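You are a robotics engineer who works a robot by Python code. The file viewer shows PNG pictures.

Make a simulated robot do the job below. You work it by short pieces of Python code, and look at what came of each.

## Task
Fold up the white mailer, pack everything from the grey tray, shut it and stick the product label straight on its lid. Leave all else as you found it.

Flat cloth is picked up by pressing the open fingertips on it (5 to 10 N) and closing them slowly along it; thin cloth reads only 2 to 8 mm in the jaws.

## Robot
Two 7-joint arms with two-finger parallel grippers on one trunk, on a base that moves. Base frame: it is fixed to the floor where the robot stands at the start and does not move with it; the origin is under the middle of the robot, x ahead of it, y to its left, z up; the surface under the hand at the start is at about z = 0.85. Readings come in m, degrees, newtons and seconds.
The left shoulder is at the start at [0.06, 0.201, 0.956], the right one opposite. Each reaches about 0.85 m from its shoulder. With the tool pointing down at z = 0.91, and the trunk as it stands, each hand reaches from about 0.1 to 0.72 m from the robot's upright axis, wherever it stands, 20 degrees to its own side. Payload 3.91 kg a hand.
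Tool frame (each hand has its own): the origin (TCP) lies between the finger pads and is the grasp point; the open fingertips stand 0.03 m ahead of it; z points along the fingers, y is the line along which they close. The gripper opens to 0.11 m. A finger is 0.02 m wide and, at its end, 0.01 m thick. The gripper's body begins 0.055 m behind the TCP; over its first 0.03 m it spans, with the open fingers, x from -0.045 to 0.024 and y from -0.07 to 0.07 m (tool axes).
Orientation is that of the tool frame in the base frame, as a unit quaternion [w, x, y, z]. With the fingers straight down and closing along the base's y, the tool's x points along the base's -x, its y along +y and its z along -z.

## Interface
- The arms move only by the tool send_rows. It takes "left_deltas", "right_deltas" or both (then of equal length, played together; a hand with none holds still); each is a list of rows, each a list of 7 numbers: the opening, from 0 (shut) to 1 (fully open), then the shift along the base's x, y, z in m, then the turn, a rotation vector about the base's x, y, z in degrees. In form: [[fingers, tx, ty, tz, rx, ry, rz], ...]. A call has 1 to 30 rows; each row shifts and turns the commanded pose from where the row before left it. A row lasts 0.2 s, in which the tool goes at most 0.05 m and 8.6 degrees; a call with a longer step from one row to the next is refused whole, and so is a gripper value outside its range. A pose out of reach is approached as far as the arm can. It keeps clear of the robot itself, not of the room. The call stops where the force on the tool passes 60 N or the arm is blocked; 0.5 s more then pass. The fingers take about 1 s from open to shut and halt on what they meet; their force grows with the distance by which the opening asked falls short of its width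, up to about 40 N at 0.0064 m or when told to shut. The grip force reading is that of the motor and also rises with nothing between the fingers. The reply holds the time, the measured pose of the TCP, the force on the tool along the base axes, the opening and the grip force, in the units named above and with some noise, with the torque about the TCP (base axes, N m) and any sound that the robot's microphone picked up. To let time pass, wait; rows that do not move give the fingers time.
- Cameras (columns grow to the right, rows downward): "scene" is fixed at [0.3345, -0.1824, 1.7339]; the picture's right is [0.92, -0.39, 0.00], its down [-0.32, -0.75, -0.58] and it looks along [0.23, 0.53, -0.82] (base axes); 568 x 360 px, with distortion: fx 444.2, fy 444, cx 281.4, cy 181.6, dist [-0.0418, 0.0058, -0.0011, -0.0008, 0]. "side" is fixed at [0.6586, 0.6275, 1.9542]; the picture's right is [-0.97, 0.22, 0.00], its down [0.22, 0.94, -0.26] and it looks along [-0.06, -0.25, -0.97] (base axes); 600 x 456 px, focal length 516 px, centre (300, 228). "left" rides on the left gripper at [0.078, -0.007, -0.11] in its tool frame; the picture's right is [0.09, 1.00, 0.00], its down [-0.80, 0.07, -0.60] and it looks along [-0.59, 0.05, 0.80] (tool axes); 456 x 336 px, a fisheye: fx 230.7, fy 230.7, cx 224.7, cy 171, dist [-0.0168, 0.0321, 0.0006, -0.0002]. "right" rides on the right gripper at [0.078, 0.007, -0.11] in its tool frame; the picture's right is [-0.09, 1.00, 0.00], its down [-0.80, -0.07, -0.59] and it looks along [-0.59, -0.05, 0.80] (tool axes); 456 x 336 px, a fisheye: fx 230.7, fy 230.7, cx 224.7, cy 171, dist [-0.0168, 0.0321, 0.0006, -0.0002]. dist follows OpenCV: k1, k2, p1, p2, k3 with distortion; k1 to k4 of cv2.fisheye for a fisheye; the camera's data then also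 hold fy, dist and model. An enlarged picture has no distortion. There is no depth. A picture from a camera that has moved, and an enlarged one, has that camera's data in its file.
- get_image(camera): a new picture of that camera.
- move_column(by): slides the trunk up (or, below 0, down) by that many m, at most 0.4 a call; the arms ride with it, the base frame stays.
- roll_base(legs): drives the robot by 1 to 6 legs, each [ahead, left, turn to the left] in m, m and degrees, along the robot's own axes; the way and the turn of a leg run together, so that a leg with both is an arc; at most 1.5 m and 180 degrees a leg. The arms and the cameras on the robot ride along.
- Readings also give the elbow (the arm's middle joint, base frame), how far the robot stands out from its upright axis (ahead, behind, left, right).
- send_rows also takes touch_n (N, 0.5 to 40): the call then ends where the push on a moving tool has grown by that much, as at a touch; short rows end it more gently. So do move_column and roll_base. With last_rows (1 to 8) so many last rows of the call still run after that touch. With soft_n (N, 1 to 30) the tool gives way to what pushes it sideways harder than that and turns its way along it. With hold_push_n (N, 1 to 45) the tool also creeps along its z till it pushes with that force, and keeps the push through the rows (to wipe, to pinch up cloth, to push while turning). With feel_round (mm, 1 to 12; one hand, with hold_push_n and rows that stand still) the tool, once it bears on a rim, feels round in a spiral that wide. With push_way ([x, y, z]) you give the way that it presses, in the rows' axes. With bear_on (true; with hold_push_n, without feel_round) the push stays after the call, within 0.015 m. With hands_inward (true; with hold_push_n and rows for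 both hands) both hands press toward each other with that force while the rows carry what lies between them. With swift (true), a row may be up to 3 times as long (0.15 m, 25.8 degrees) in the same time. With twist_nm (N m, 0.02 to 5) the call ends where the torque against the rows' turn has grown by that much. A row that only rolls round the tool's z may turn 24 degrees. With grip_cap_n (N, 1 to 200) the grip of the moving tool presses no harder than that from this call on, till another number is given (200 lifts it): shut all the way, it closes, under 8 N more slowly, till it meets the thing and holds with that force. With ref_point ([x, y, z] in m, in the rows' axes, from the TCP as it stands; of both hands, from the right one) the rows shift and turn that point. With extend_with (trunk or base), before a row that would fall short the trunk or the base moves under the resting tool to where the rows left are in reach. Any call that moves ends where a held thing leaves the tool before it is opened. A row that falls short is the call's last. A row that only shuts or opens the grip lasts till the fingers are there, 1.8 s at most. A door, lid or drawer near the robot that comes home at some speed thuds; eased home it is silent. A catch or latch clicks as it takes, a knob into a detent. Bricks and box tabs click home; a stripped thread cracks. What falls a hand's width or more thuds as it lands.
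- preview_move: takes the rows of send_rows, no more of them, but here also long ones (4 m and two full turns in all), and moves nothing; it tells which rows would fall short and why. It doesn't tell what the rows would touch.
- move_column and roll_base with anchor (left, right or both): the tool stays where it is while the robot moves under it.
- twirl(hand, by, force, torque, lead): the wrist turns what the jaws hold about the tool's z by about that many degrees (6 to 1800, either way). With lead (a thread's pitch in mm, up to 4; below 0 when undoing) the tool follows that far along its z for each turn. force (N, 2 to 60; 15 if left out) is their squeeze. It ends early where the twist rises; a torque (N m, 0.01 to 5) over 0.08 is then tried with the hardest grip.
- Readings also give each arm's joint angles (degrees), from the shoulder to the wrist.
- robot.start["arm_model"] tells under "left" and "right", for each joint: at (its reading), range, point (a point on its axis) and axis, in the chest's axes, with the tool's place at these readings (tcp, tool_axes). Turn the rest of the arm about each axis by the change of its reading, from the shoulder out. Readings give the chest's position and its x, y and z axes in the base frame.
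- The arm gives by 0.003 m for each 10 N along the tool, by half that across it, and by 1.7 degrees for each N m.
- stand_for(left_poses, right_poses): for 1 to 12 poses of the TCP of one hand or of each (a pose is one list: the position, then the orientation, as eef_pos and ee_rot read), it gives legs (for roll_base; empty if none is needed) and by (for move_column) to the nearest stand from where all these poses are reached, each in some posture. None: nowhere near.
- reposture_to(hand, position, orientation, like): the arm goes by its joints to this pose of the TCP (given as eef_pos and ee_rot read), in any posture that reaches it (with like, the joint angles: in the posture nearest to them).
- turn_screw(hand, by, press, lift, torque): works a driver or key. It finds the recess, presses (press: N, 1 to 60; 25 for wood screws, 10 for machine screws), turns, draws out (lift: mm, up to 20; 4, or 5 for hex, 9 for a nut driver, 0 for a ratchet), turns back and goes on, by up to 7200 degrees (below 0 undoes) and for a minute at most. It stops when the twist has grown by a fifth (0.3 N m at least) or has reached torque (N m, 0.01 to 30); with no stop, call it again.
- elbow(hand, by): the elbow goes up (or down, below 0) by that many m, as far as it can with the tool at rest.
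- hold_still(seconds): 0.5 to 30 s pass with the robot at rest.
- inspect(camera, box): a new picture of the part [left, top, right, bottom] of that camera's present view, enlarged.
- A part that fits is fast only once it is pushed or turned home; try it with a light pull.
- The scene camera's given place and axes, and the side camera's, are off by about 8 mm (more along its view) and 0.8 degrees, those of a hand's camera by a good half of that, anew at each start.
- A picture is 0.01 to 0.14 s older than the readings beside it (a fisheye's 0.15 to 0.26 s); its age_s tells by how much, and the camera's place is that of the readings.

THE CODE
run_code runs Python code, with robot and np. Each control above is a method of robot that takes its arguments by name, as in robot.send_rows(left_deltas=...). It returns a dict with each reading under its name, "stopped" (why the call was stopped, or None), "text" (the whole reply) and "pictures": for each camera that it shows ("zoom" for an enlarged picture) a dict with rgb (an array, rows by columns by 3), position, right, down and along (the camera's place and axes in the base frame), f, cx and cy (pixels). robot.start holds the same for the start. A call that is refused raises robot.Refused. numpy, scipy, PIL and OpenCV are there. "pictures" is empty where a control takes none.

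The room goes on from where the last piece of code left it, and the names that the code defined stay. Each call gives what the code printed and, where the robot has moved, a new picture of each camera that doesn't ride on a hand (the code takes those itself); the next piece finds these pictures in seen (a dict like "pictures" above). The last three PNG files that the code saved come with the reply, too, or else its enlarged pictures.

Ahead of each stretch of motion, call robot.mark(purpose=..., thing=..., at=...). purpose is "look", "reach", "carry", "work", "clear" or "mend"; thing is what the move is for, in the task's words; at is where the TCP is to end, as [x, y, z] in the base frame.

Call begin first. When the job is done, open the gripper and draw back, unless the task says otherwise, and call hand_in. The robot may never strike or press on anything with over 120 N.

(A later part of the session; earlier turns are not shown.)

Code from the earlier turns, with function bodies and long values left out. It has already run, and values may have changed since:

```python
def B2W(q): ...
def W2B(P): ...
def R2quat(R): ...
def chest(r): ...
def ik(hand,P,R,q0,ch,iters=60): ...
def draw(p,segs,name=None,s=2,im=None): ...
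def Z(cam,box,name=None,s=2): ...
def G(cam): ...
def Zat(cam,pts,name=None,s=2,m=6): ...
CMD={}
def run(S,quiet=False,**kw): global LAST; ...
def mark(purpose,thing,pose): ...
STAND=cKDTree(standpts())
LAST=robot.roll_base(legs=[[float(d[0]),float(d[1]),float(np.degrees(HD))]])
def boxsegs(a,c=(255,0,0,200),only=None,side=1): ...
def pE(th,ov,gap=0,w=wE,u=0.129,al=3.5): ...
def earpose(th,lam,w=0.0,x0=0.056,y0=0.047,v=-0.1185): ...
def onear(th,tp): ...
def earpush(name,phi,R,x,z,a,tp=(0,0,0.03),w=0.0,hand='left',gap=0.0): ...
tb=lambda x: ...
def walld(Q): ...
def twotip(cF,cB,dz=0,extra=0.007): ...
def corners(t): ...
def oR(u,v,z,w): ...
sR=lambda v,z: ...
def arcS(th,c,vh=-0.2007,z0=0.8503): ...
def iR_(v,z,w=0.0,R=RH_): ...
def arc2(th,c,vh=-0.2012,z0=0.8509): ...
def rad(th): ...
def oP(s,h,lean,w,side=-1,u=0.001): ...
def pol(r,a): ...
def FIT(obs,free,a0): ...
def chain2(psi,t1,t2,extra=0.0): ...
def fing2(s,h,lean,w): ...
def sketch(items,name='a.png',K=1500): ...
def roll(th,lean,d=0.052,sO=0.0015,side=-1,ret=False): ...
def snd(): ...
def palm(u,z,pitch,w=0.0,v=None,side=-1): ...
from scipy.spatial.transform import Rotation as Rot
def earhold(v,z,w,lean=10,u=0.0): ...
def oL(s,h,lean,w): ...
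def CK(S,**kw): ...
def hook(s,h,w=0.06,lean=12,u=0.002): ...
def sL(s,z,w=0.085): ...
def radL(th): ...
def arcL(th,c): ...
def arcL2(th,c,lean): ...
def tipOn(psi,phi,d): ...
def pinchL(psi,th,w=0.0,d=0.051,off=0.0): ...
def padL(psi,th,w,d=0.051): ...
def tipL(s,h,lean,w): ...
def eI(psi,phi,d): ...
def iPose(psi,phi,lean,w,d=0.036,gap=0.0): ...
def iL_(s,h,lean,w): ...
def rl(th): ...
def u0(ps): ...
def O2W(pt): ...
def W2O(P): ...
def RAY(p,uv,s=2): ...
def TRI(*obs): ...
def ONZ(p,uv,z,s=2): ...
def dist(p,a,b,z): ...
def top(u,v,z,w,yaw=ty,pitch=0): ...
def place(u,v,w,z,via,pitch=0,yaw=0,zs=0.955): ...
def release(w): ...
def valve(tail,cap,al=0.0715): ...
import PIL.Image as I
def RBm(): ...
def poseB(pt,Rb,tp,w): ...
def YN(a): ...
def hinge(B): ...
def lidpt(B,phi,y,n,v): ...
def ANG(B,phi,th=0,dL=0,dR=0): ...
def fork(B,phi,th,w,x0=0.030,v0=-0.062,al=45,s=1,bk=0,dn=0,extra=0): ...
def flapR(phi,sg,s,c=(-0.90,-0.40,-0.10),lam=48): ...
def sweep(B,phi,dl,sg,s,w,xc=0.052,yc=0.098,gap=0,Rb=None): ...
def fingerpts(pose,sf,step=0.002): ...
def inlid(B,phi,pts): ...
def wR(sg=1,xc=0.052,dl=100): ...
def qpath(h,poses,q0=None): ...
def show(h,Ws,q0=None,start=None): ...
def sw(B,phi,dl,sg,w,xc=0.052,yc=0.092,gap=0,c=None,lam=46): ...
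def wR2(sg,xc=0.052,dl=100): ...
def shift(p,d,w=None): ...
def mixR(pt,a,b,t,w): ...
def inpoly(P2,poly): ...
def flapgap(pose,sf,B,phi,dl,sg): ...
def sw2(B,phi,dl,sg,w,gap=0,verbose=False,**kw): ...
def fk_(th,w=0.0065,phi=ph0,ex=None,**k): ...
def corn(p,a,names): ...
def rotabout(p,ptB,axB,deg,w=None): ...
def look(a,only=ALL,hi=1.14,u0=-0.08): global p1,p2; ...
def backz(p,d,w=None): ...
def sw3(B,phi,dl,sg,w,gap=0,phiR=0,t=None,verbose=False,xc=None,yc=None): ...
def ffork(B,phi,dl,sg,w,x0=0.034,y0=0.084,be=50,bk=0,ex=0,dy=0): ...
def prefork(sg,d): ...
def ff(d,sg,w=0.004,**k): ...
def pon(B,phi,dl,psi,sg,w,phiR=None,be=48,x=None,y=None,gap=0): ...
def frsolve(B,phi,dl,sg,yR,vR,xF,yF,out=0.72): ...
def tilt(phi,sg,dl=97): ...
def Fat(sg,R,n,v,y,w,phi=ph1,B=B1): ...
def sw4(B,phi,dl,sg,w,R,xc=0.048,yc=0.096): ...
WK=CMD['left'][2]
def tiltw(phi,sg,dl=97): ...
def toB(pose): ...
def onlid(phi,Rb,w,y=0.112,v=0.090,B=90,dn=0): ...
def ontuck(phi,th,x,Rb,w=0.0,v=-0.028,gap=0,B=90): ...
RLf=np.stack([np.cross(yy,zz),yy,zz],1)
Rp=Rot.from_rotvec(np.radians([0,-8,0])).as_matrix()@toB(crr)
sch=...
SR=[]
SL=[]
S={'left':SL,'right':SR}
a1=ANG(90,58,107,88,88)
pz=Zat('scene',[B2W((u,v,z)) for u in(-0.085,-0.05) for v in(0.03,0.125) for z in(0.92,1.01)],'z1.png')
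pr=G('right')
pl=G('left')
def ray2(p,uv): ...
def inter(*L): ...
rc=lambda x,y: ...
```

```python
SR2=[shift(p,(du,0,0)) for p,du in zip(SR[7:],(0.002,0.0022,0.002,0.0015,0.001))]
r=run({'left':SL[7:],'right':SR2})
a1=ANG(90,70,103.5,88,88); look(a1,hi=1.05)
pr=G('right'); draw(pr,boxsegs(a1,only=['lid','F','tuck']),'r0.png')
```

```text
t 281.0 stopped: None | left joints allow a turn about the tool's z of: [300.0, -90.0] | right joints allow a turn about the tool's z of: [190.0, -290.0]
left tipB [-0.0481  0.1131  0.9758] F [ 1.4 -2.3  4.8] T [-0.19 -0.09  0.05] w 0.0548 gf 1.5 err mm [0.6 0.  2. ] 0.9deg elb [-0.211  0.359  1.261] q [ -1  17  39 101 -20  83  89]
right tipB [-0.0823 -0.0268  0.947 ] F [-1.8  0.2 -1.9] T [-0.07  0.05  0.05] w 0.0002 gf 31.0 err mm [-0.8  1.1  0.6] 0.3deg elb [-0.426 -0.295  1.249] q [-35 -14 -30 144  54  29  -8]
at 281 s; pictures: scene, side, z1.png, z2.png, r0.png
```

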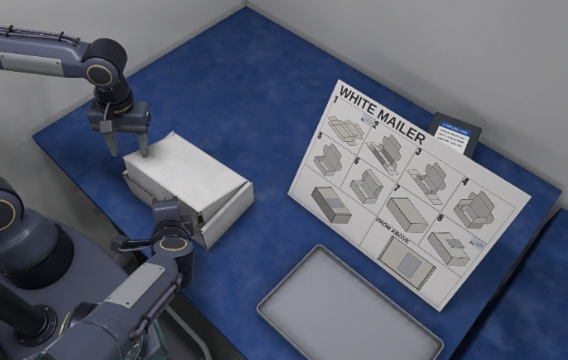

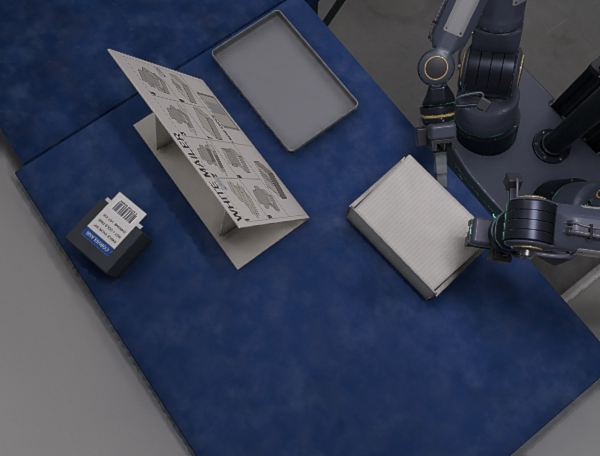

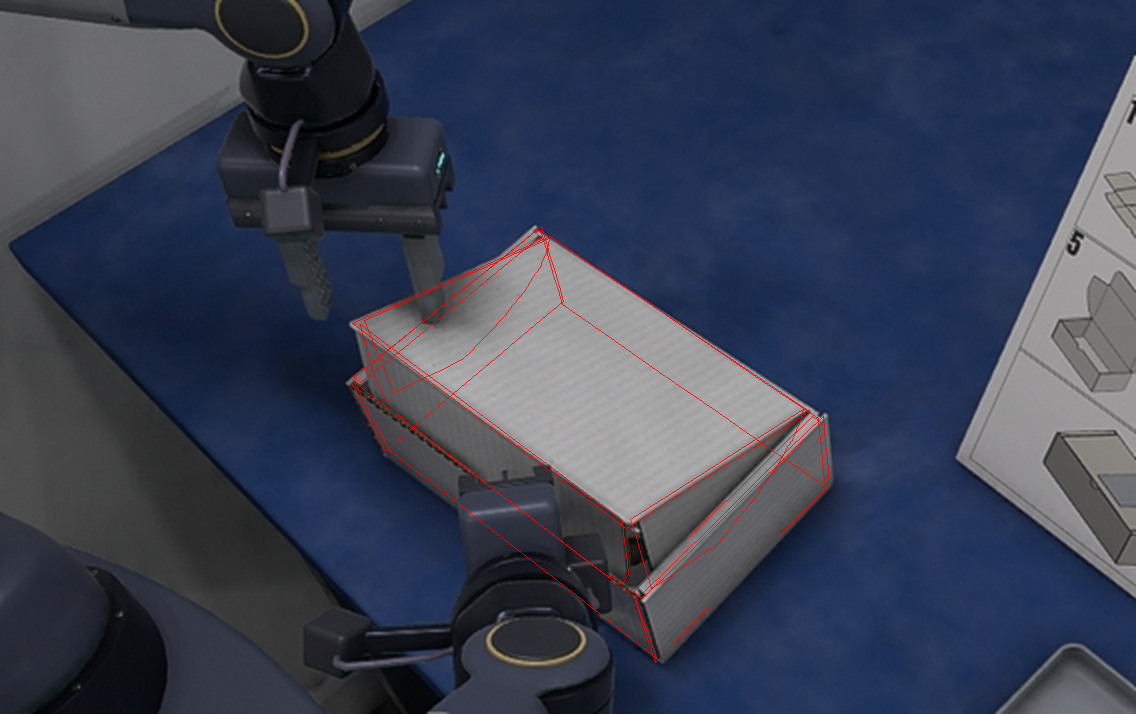

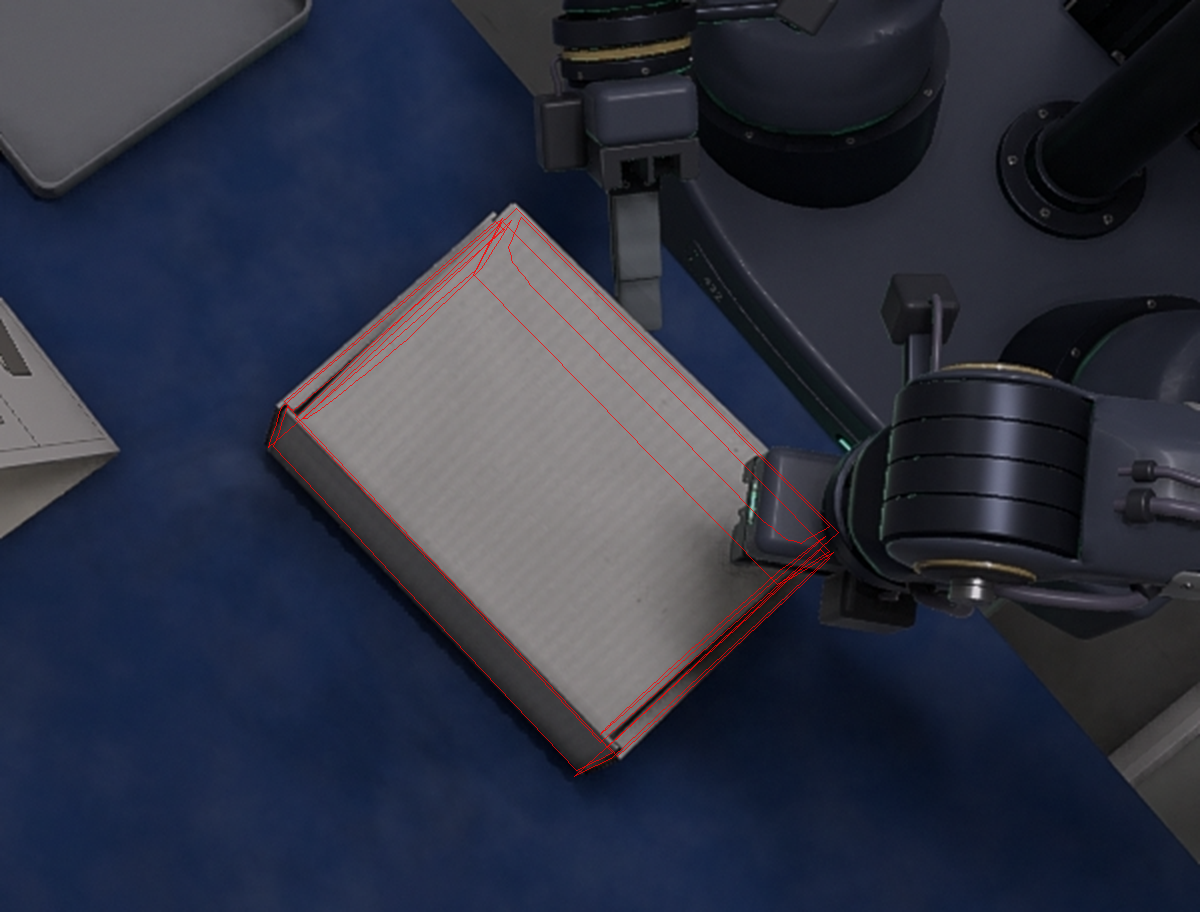

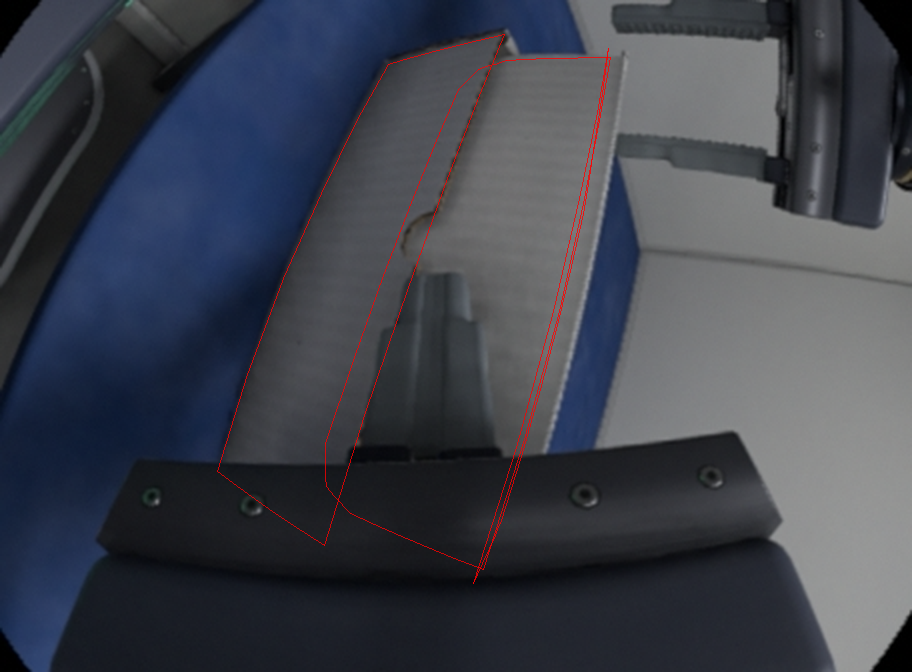

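```python
LB=[O2W((u,v,z)) for u,v in((0.41,-0.36),(0.44,-0.49),(0.58,-0.33),(0.60,-0.45)) for z in (0.85,0.93)]
q1=Zat('side',LB,'z1.png'); q2=Zat('scene',LB,'z2.png')
pl=G('left'); I.fromarray(pl['rgb']).resize((912,672),I.LANCZOS).save('l0.png')
```

```text
at 281 s; pictures: z1.png, z2.png, l0.png
```

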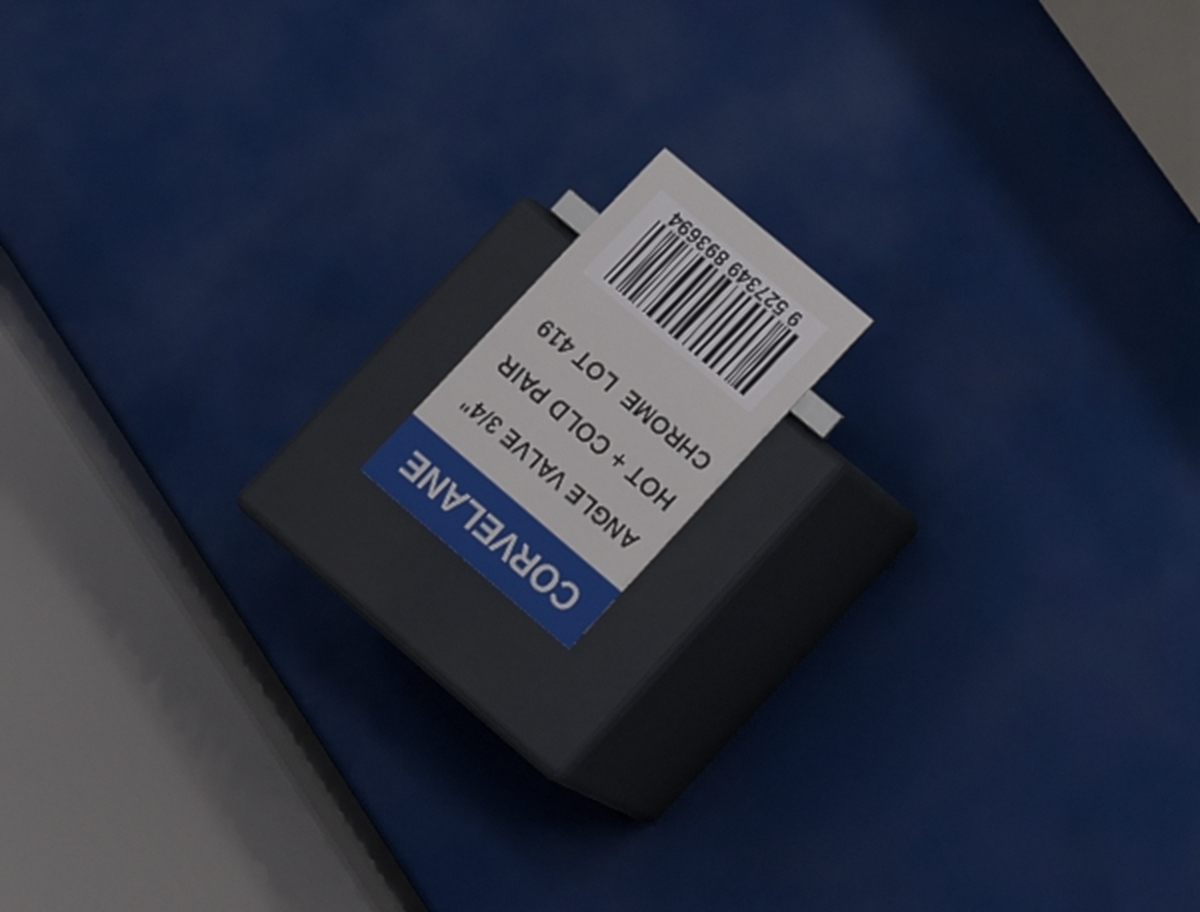

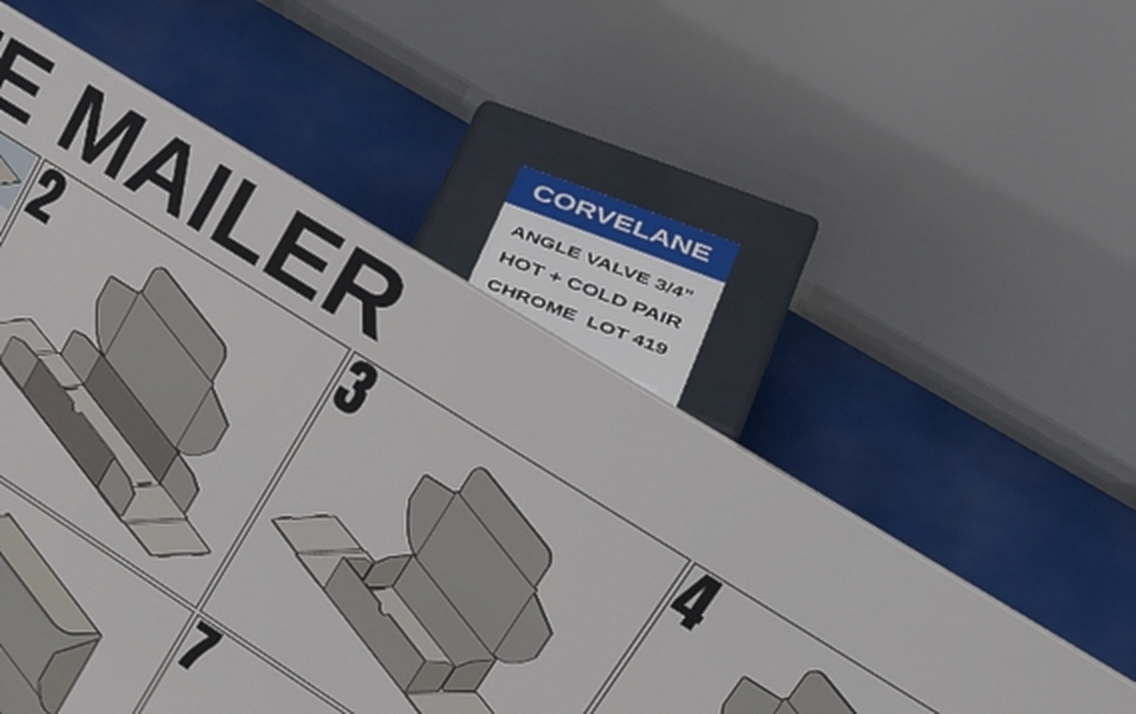

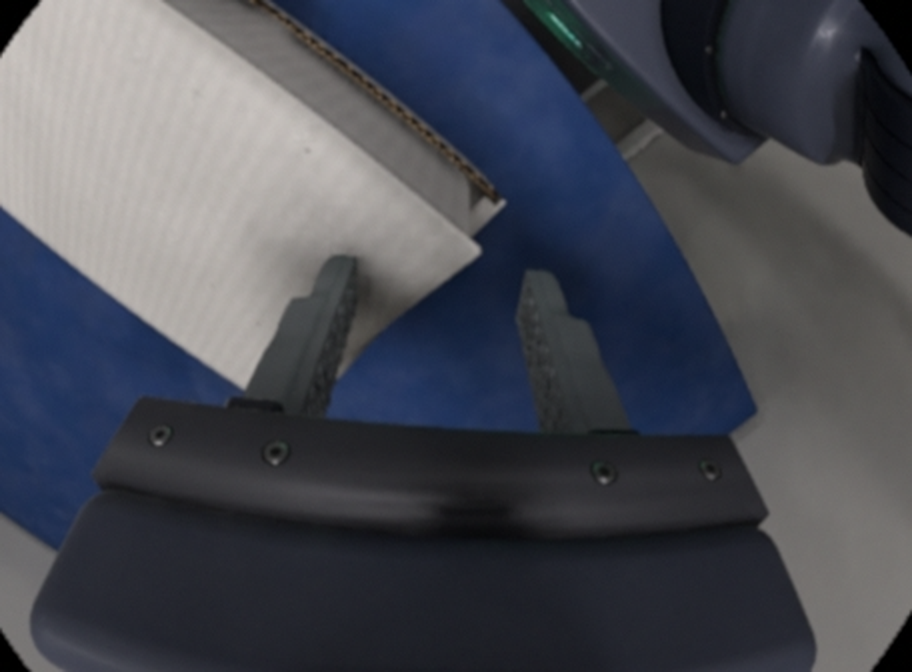

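```python
fl,e=TRI((q1,(570,651)),(q2,(523,165))); fr,e2=TRI((q1,(361,470)),(q2,(741,243))); print(fl,e,fr,e2)
hl,e=TRI((q1,(623,593)),(q2,(505,204))); hr,e2=TRI((q1,(414,413)),(q2,(724,283))); print(hl,e,hr,e2)
zl=np.mean([fl[2],fr[2],hl[2],hr[2]]); print('z',zl)
LC={k:ONZ(q1,uv,zl) for k,uv in dict(fl=(570,651),fr=(361,470),nl=(874,321),nr=(665,148),bl=(846,416),bl2=(824,438),br=(570,189),br2=(550,210),dbl=(553,779),dbr=(239,503),dfl=(835,448),dfr=(528,197)).items()}
LC['dbl0']=ONZ(q1,(650,824),0.85); LC['dfl0']=ONZ(q1,(918,526),0.85)
e1=((LC['fl']+LC['fr'])-(LC['nl']+LC['nr'])); e1/=np.linalg.norm(e1); e2=np.cross([0,0,1],e1); L0=(LC['nl']+LC['nr'])/2
print('L0',L0,'dir',np.degrees(np.arctan2(e1[1],e1[0])),'B',W2B(L0))
for k,v in LC.items(): print(k,np.round([(v-L0)@e1,(v-L0)@e2,v[2]],4))
print(LAST['stands out'],LAST['robot x, y, heading'],W2B(np.r_[LAST['robot x, y, heading'][:2],0]))
print(LAST['text'][-900:])
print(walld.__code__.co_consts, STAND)
```

```text
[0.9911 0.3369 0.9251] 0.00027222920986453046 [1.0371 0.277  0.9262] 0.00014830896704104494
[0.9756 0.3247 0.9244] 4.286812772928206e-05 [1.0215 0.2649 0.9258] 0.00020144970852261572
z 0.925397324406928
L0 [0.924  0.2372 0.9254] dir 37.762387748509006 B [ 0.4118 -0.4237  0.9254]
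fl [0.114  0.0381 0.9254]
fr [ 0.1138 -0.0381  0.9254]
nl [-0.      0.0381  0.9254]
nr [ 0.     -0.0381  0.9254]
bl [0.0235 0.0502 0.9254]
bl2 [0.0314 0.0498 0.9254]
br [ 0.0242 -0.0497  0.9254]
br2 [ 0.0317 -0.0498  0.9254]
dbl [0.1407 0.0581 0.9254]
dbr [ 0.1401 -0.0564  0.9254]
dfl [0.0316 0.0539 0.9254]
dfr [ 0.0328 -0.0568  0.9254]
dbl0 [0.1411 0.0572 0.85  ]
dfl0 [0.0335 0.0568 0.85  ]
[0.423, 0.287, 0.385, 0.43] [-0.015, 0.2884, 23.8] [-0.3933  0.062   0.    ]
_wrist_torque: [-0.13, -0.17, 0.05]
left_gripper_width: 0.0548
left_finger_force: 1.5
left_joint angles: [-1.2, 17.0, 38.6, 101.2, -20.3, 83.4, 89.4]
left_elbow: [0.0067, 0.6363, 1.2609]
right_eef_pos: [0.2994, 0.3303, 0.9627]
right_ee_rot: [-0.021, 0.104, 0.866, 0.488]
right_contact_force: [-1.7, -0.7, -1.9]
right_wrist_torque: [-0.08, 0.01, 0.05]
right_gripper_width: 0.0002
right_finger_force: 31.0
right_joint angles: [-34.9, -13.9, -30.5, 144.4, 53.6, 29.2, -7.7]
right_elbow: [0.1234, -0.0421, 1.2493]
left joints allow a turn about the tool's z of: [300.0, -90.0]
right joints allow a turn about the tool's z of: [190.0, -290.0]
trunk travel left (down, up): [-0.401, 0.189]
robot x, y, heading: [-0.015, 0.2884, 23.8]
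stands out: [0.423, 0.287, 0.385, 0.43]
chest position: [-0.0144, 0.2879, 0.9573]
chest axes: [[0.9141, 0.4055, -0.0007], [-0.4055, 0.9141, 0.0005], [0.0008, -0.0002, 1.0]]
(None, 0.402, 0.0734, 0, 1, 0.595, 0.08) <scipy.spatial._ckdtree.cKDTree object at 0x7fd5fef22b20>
at 281 s; pictures: none, as the robot has not moved
```

```python
TA=np.radians(23.3); RT=np.array([[np.cos(TA),-np.sin(TA),0],[np.sin(TA),np.cos(TA),0],[0,0,1]])
T2W=lambda p: RT@np.array(p,float); W2T=lambda p: RT.T@np.array(p,float)
for n_,x in [('stand bl',(0.132,-0.229,0.85)),('stand tl',(0.284,-0.216,1.111)),('stand br',(0.17,-0.646,.85)),('stand tr',(0.32,-0.632,1.115))]: print(n_,np.round(W2T(O2W(x)),3))
print('label',np.round(W2T(L0),3),'box',np.round(W2T(B2W((0,0,0))),3),'robot',np.round(W2T([-0.015,0.2884,0]),3))
ps=G('side')
for n_,uv,z in [('edge1',(672,72),.85),('edge2',(1050,505),.85),('edge3',(1195,668),.85),('foot l',(477,539),.853),('foot r',(266,251),.853),('gusset l',(441,470),.853),('back',(32,345),.85),('back2',(385,908),.85),('leftedge',(1040,900),.85)]:
    print(n_,np.round(W2T(ONZ(ps,uv,z)),3))
am=robot.start['arm_model']['left']; P_=np.array(am['point']); print(np.round(P_,3)); 
res=ik('left',CMD['left'][0],CMD['left'][1],np.array(LAST['left_joint angles'],float),chest(LAST)); J=res[3]; print(np.round([np.linalg.norm(J[1]-J[3]),np.linalg.norm(J[3]-J[5]),np.linalg.norm(J[5]-CMD['left'][0])],3), np.round(W2T(J[1]),3))
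def labpose(diag=0,pitch=0,roll=0,w=0.03,inn=0.024,al=0.011,dz=0,bk=0):
    a=np.radians(diag); p=np.radians(pitch)
    h=-e2*np.cos(a)+e1*np.sin(a); z=h*np.cos(p)-np.array([0,0,1])*np.sin(p)
    x=-(e1*np.cos(a)+e2*np.sin(a)); y=np.cross(z,x); R=np.stack([x,y,z],1)@Rot.from_rotvec([0,0,np.radians(roll)]).as_matrix()
    tip=L0+al*e1+(0.0381-inn)*e2+np.array([0,0,dz])-bk*z
    return (tip-0.03*z,R,w)
for dg,pt in ((0,0),(15,0),(15,10),(25,10)):
    p=labpose(dg,pt); print(dg,pt,'wrist',np.round(W2T(p[0]-0.205*p[1][:,2]),3))
    r_=robot.stand_for(left_poses=[list(p[0])+list(R2quat(p[1]))]); print({k:v for k,v in r_.items() if k in('legs','by','text')})
```

```text
stand bl [0.658 0.079 0.85 ]
stand tl [0.81  0.078 1.111]
stand br [ 0.658 -0.34   0.85 ]
stand tr [ 0.808 -0.339  1.115]
label [ 0.942 -0.148  0.925] box [0.497 0.241 0.   ] robot [0.1   0.271 0.   ]
edge1 [ 0.329 -0.251  0.85 ]
edge2 [0.327 0.418 0.85 ]
edge3 [0.324 0.635 0.85 ]
foot l [0.846 0.08  0.853]
foot r [ 0.85  -0.34   0.853]
gusset l [ 0.835 -0.006  0.853]
back [ 1.123 -0.401  0.85 ]
back2 [1.129 0.327 0.85 ]
leftedge [0.606 0.706 0.85 ]
[[ 0.059  0.146 -0.151]
 [ 0.059  0.2    0.   ]
 [ 0.035  0.233  0.093]
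 [-0.021  0.31   0.31 ]
 [ 0.076  0.319  0.33 ]
 [ 0.283  0.34   0.373]
 [ 0.283  0.341  0.303]]
[0.338 0.312 0.205] [0.157 0.471 0.958]
0 0 wrist [0.891 0.096 0.925]
{'text': 'legs: [[0.15, -0.15, 0.0], [0.0, 0.0, -30.0]]\nby: -0.1', 'legs': [[0.15, -0.15, 0.0], [0.0, 0.0, -30.0]], 'by': -0.1}
15 0 wrist [0.834 0.073 0.925]
{'text': 'legs: [[0.15, -0.225, 0.0], [0.0, 0.0, -15.0]]\nby: -0.1', 'legs': [[0.15, -0.225, 0.0], [0.0, 0.0, -15.0]], 'by': -0.1}
15 10 wrist [0.836 0.07  0.966]
{'text': 'legs: [[0.15, -0.225, 0.0], [0.0, 0.0, -15.0]]\nby: -0.1', 'legs': [[0.15, -0.225, 0.0], [0.0, 0.0, -15.0]], 'by': -0.1}
25 10 wrist [0.802 0.047 0.966]
{'text': 'legs: [[0.15, -0.15, 0.0], [0.0, 0.0, -15.0]]\nby: -0.1', 'legs': [[0.15, -0.15, 0.0], [0.0, 0.0, -15.0]], 'by': -0.1}
at 281 s; pictures: scene, side
```

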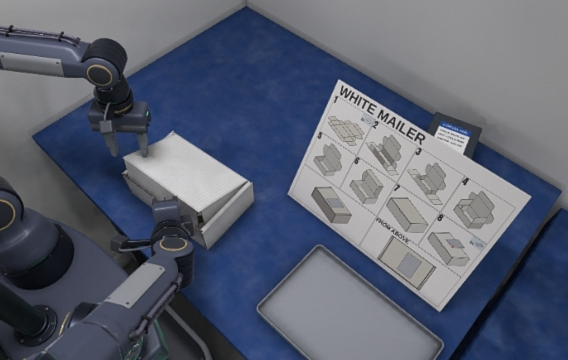

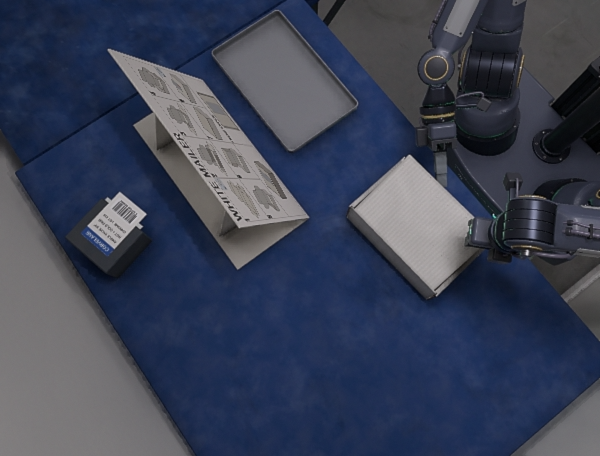

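```python
k1=Z('side',[400,0,600,340],'z1.png'); k2=Z('scene',[0,130,300,360],'z2.png')
k3=Zat('side',[T2W((a,b,z)) for a in(0.64,1.0) for b in(-0.2,0.12) for z in(0.85,1.0)],'z3.png')
```

```text
at 281 s; pictures: z1.png, z2.png, z3.png
```

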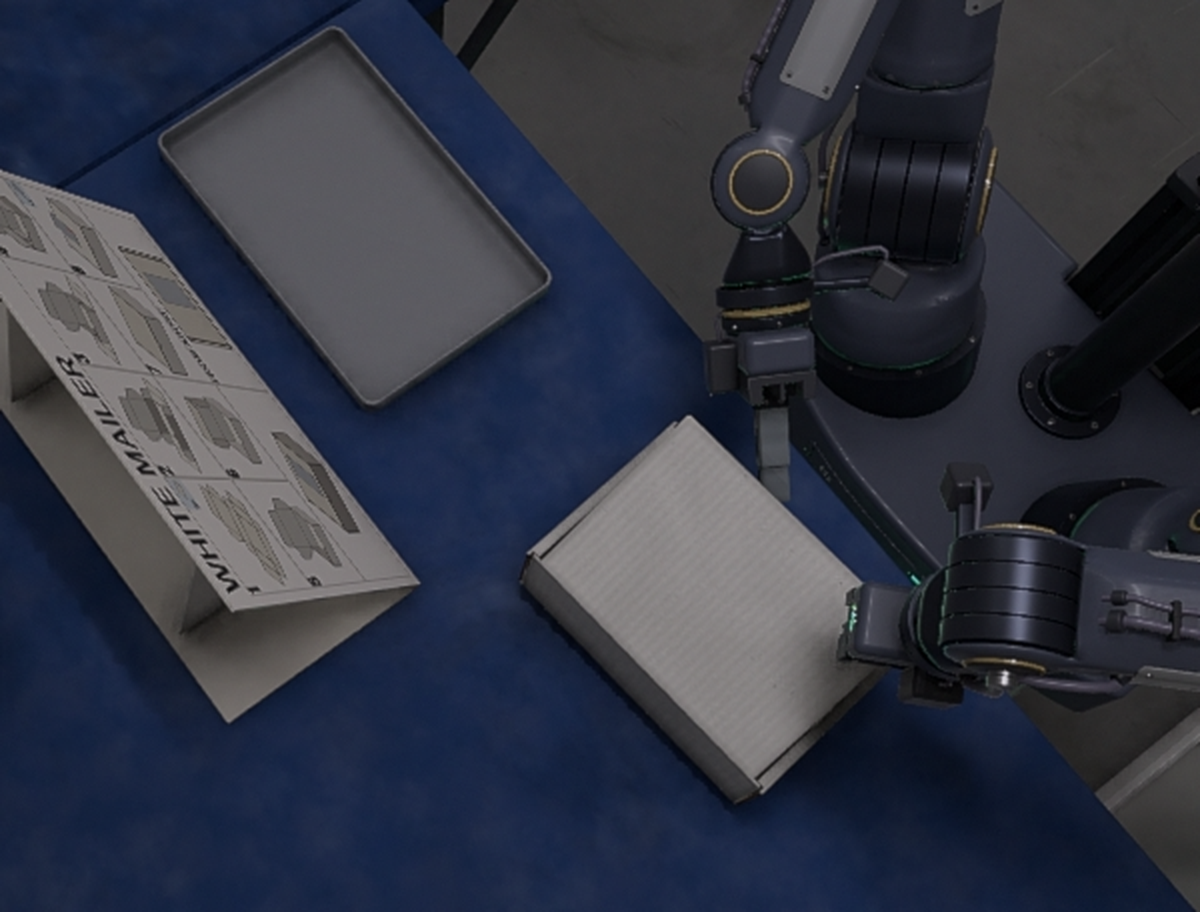

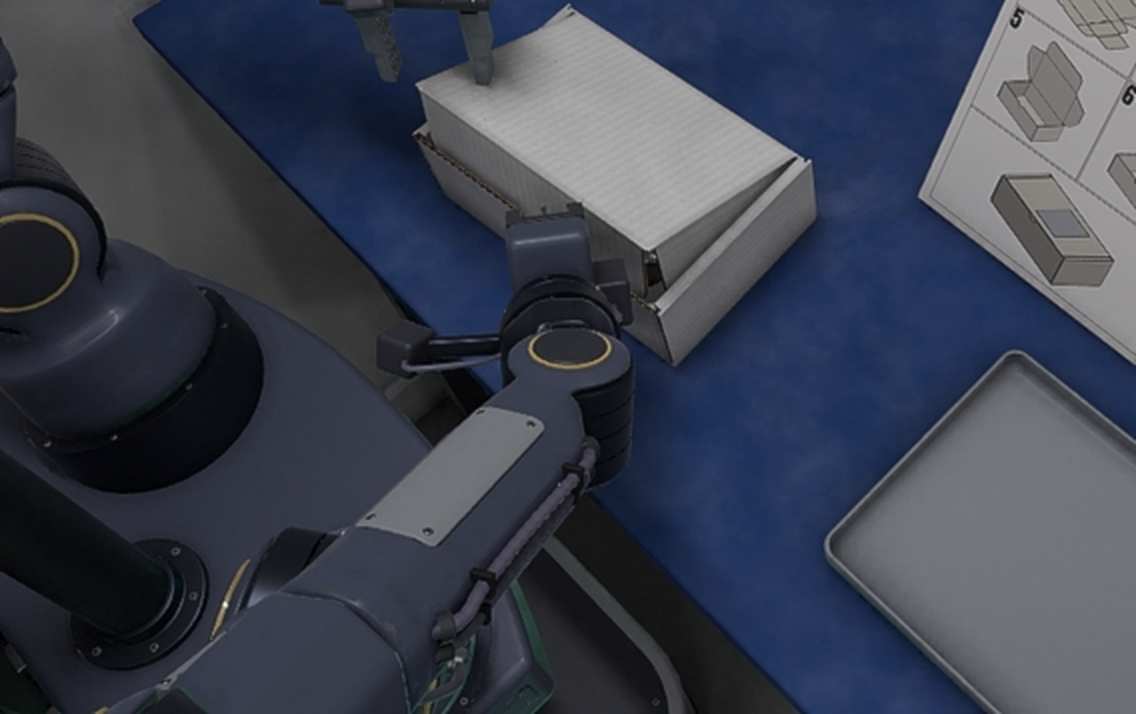

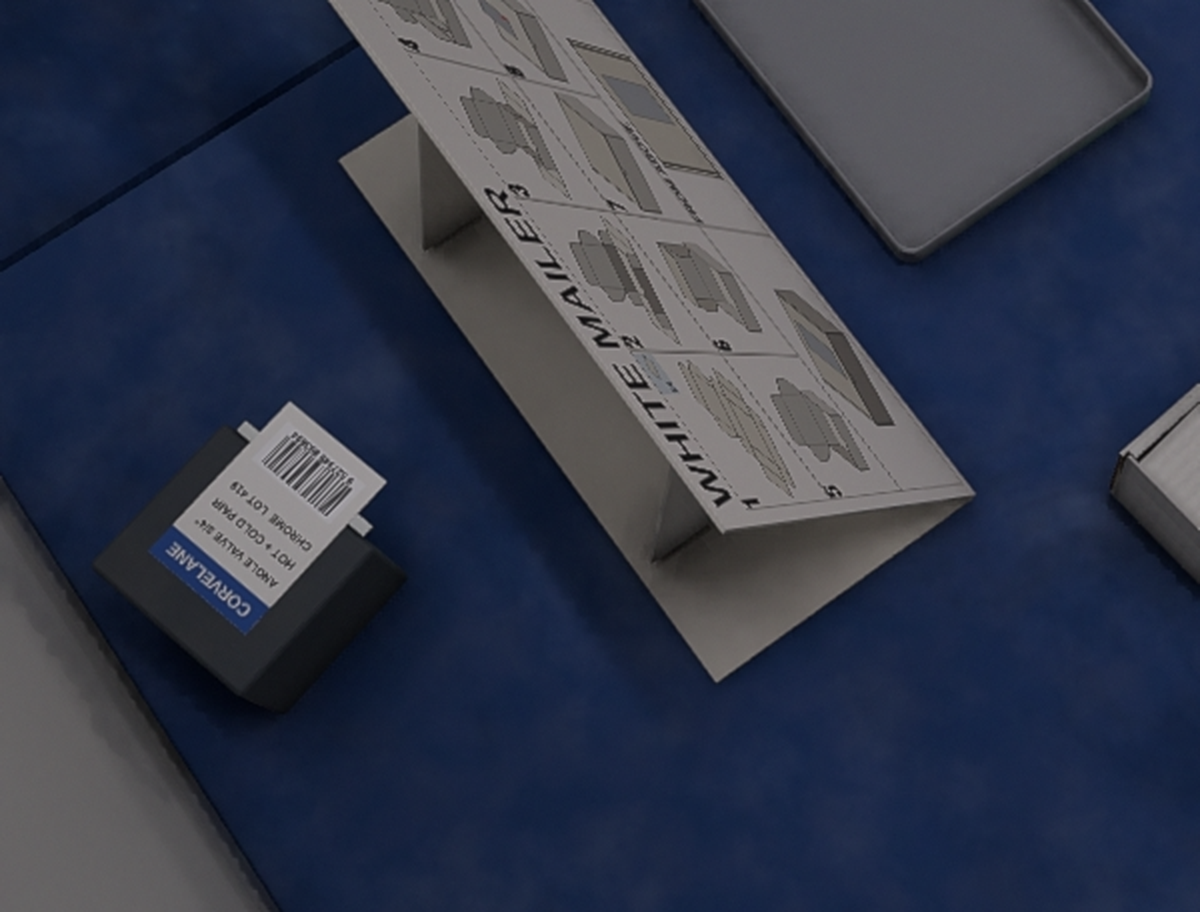

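```python
pr=G('right'); im=np.clip(255*(pr['rgb']/255.)**0.55,0,255).astype(np.uint8); I.fromarray(im[0:300,0:230]).resize((920,1200),I.LANCZOS).save('r0.png')
print(np.round(W2T(pr['position']),3))
k2=Z('scene',[60,180,260,360],'z2.png'); im=np.clip(255*(k2['rgb']/255.)**0.55,0,255).astype(np.uint8); I.fromarray(im).resize((im.shape[1]*2,im.shape[0]*2),I.LANCZOS).save('z2.png')
k1=Z('side',[420,20,600,300],'z1.png'); im=np.clip(255*(k1['rgb']/255.)**0.6,0,255).astype(np.uint8); I.fromarray(im).resize((im.shape[1]*2,im.shape[0]*2),I.LANCZOS).save('z1.png')
```

```text
[0.304 0.153 1.034]
at 281 s; pictures: r0.png, z2.png, z1.png
```

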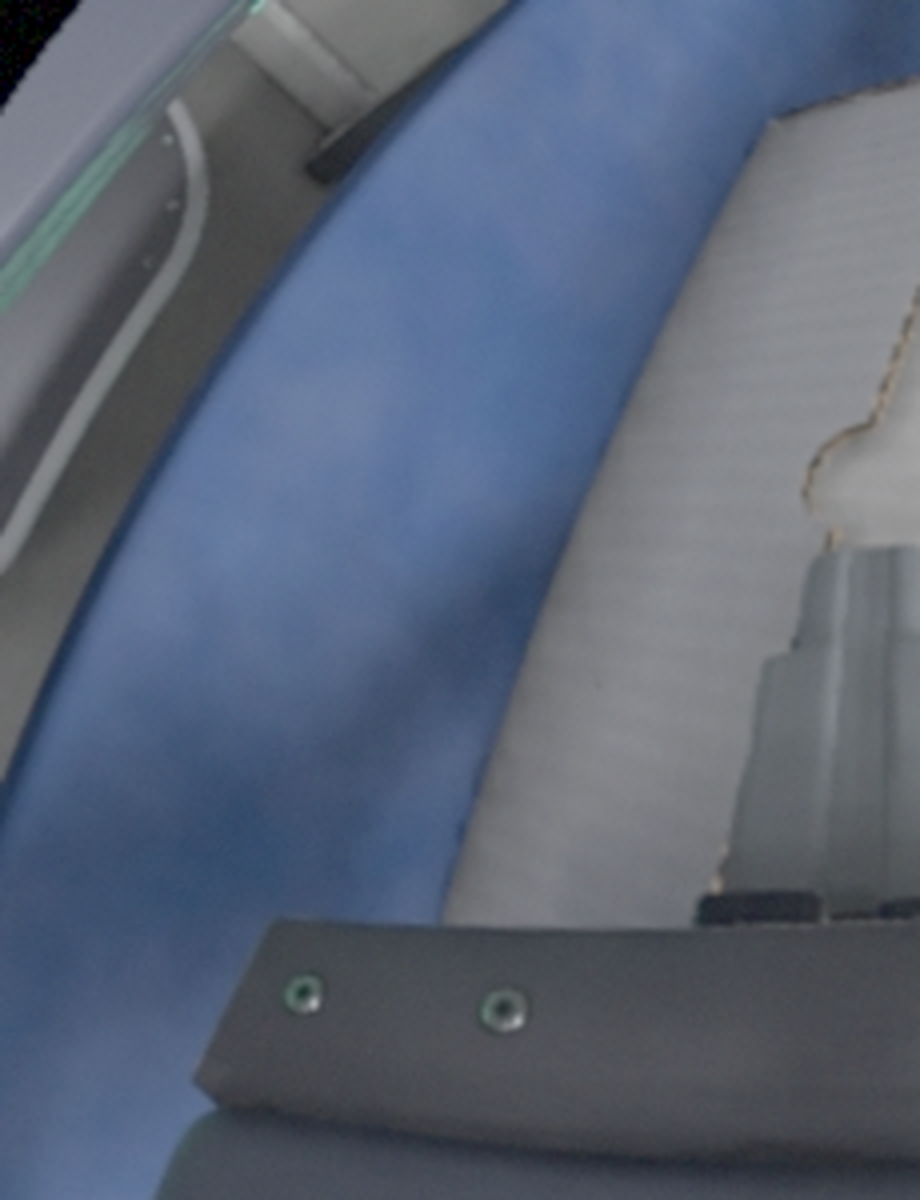

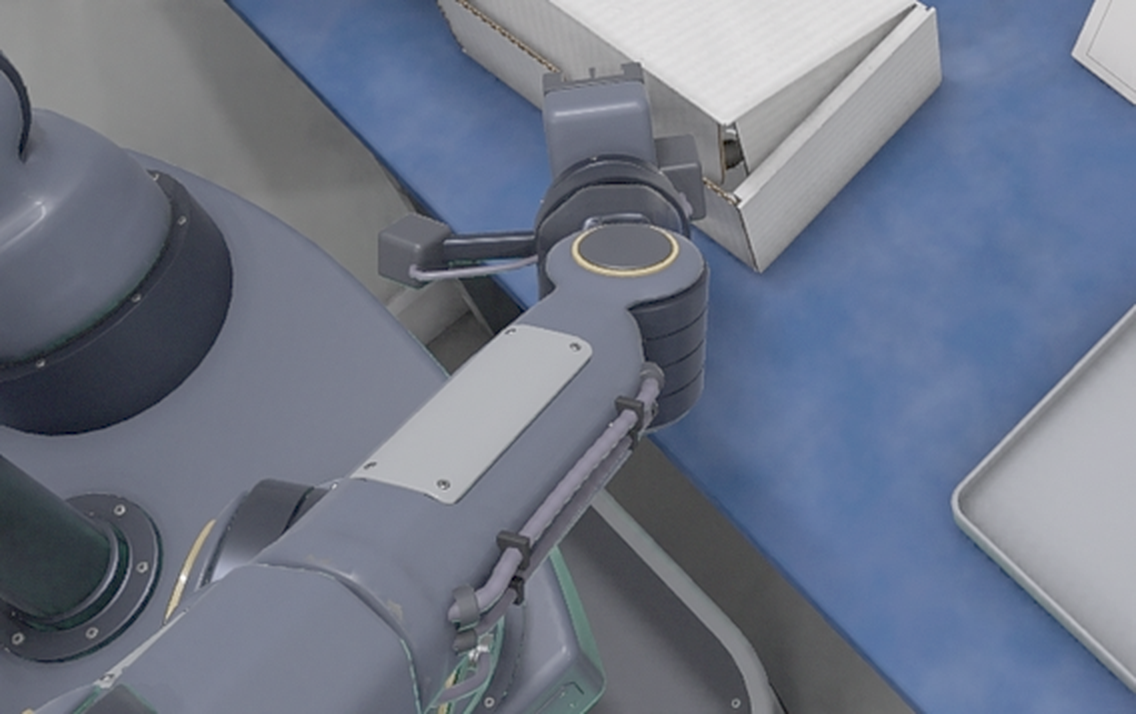

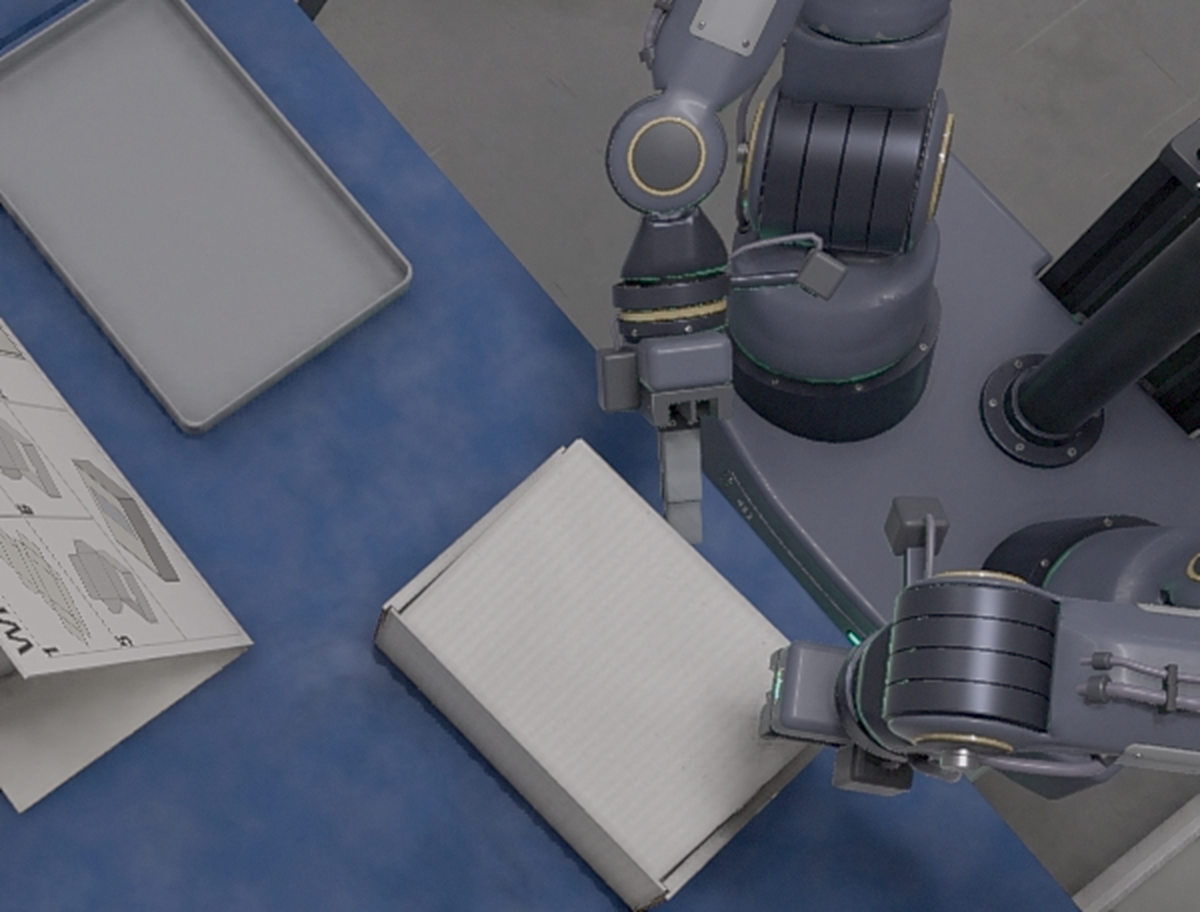

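```python
rx,ry,rh=LAST['robot x, y, heading']
def W2R(p):
    d=np.array(p,float)-[rx,ry,0]; c,s=np.cos(np.radians(rh)),np.sin(np.radians(rh)); return np.array([c*d[0]+s*d[1],-s*d[0]+c*d[1],d[2]])
X,e=TRI((k1,(1013,424)),(k2,(120,510))); print('pole bolt?',W2R(X),e)
for a in [(991,401),(1019,447),(1071,452),(1028,361)]:
    for b in [(120,510),(142,567),(92,633),(18,638)]:
        X,e=TRI((k1,a),(k2,b))
        if e<0.003: print(a,b,np.round(W2R(X),3),round(e,4))
pts=[B2W((u,v,z)) for u in (-0.08,0.1) for v in (-.19,.19) for z in (.90,1.14)]
pd=Zat('side',pts,'z2.png')
for zz in (0.77,0.79):
    print(zz,[np.round(W2R(ONZ(pd,uv,zz))[:2],3).tolist() for uv in [(612,165),(635,125),(690,85),(700,275),(830,445),(950,565),(1040,630),(1170,590)]])
print('low edge',[np.round(W2R(ONZ(pd,uv,0.72))[:2],3).tolist() for uv in [(603,175),(640,275),(860,520),(1040,662)]])
print('arm base right',[np.round(W2R(ONZ(pd,uv,0.83))[:2],3).tolist() for uv in [(686,150),(720,195),(800,212),(880,190),(912,130)]])
print('bumper',[np.round(W2R(ONZ(k2,uv,0.2))[:2],3).tolist() for uv in [(600,492),(700,590),(765,680)]])
print('leg',[np.round(W2T(ONZ(k2,uv,0.0)),3).tolist() for uv in [(485,330)]], [np.round(W2T(ONZ(pr,uv,0.0)),3).tolist() for uv in [(160,88)]])
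```

```text
pole bolt? [ 0.0111 -0.0049  0.8217] 0.0018169598522883434
(991, 401) (142, 567) [-0.    -0.029  0.803] 0.0009
(1019, 447) (120, 510) [0.008 0.009 0.801] 0.0005
(1019, 447) (92, 633) [-0.05   0.008  0.716] 0.0023
(1071, 452) (18, 638) [-0.079  0.036  0.716] 0.0027
0.77 [[0.146, -0.219], [0.113, -0.233], [0.061, -0.233], [0.151, -0.12], [0.163, 0.024], [0.156, 0.133], [0.139, 0.201], [0.052, 0.233]]
0.79 [[0.156, -0.215], [0.124, -0.228], [0.073, -0.228], [0.161, -0.118], [0.173, 0.024], [0.166, 0.132], [0.149, 0.198], [0.064, 0.229]]
low edge [[0.13, -0.228], [0.16, -0.153], [0.158, 0.077], [0.128, 0.224]]
arm base right [[0.13, -0.185], [0.134, -0.147], [0.1, -0.106], [0.047, -0.086], [0.0, -0.105]]
bumper [[0.239, 0.083], [0.243, -0.05], [0.23, -0.149]]
leg [[0.381, 0.674, 0.0]] [[0.406, 0.661, 0.0]]
at 281 s; pictures: z2.png
```

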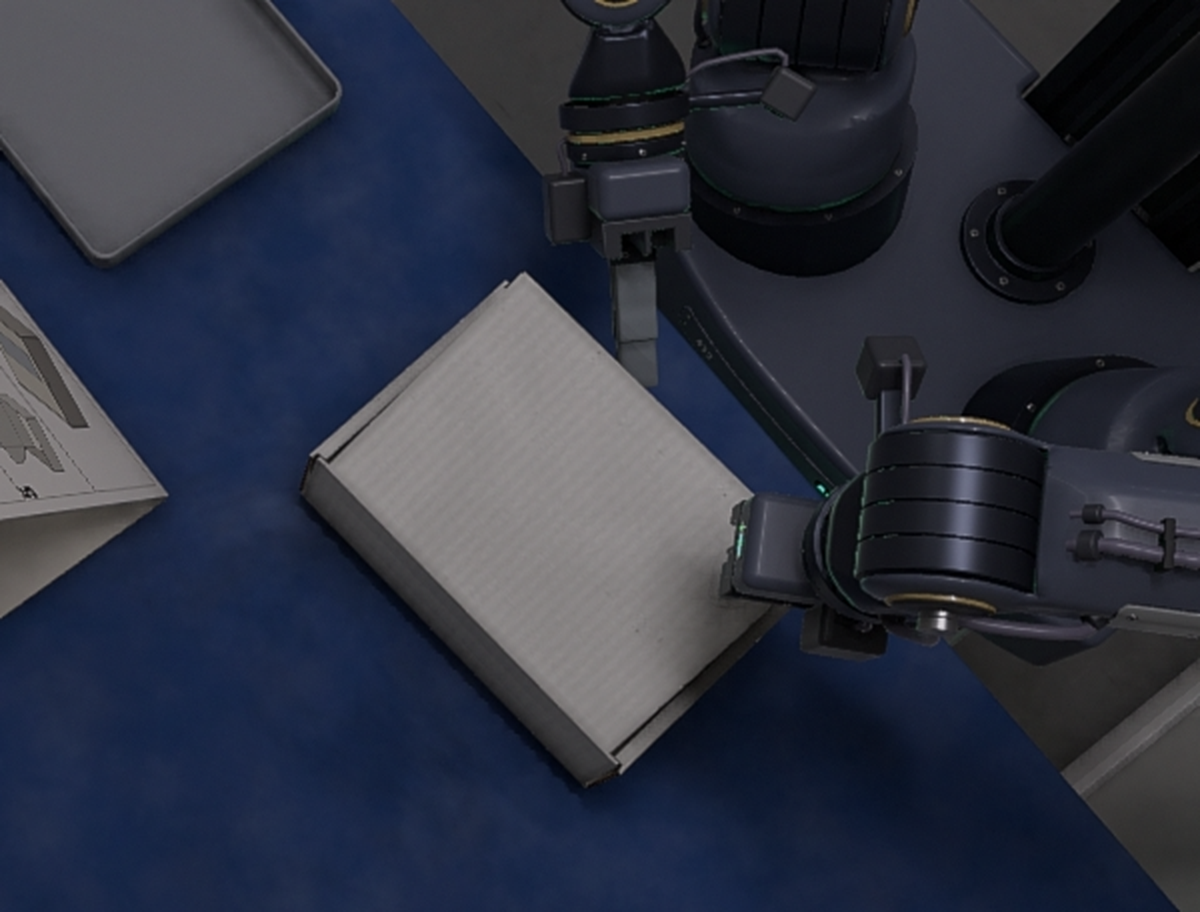

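```python
def onb(p,uv,b):
    A_=W2T(ONZ(p,uv,0.85)); B_=W2T(ONZ(p,uv,1.0)); t=(b-A_[1])/(B_[1]-A_[1]); return A_+t*(B_-A_)
for uv in [(655,561),(712,533),(426,251),(480,215),(717,682),(339,160),(973,494)]: print(uv,np.round(W2T(ONZ(k3,uv,0.853)),3))
print('left gusset edge',np.round(onb(k3,(672,468),-0.005),3),'right',np.round(onb(k3,(420,125),-0.257),3))
print('top corner',np.round(W2T(ONZ(k3,(722,531),1.111)),3))
```

```text
(655, 561) [ 0.835 -0.003  0.853]
(712, 533) [0.798 0.003 0.853]
(426, 251) [ 0.838 -0.254  0.853]
(480, 215) [ 0.797 -0.255  0.853]
(717, 682) [0.848 0.079 0.853]
(339, 160) [ 0.849 -0.34   0.853]
(973, 494) [0.657 0.077 0.853]
left gusset edge [ 0.801 -0.005  0.976] right [ 0.801 -0.257  0.977]
top corner [0.807 0.078 1.111]
at 281 s; pictures: none, as the robot has not moved
```

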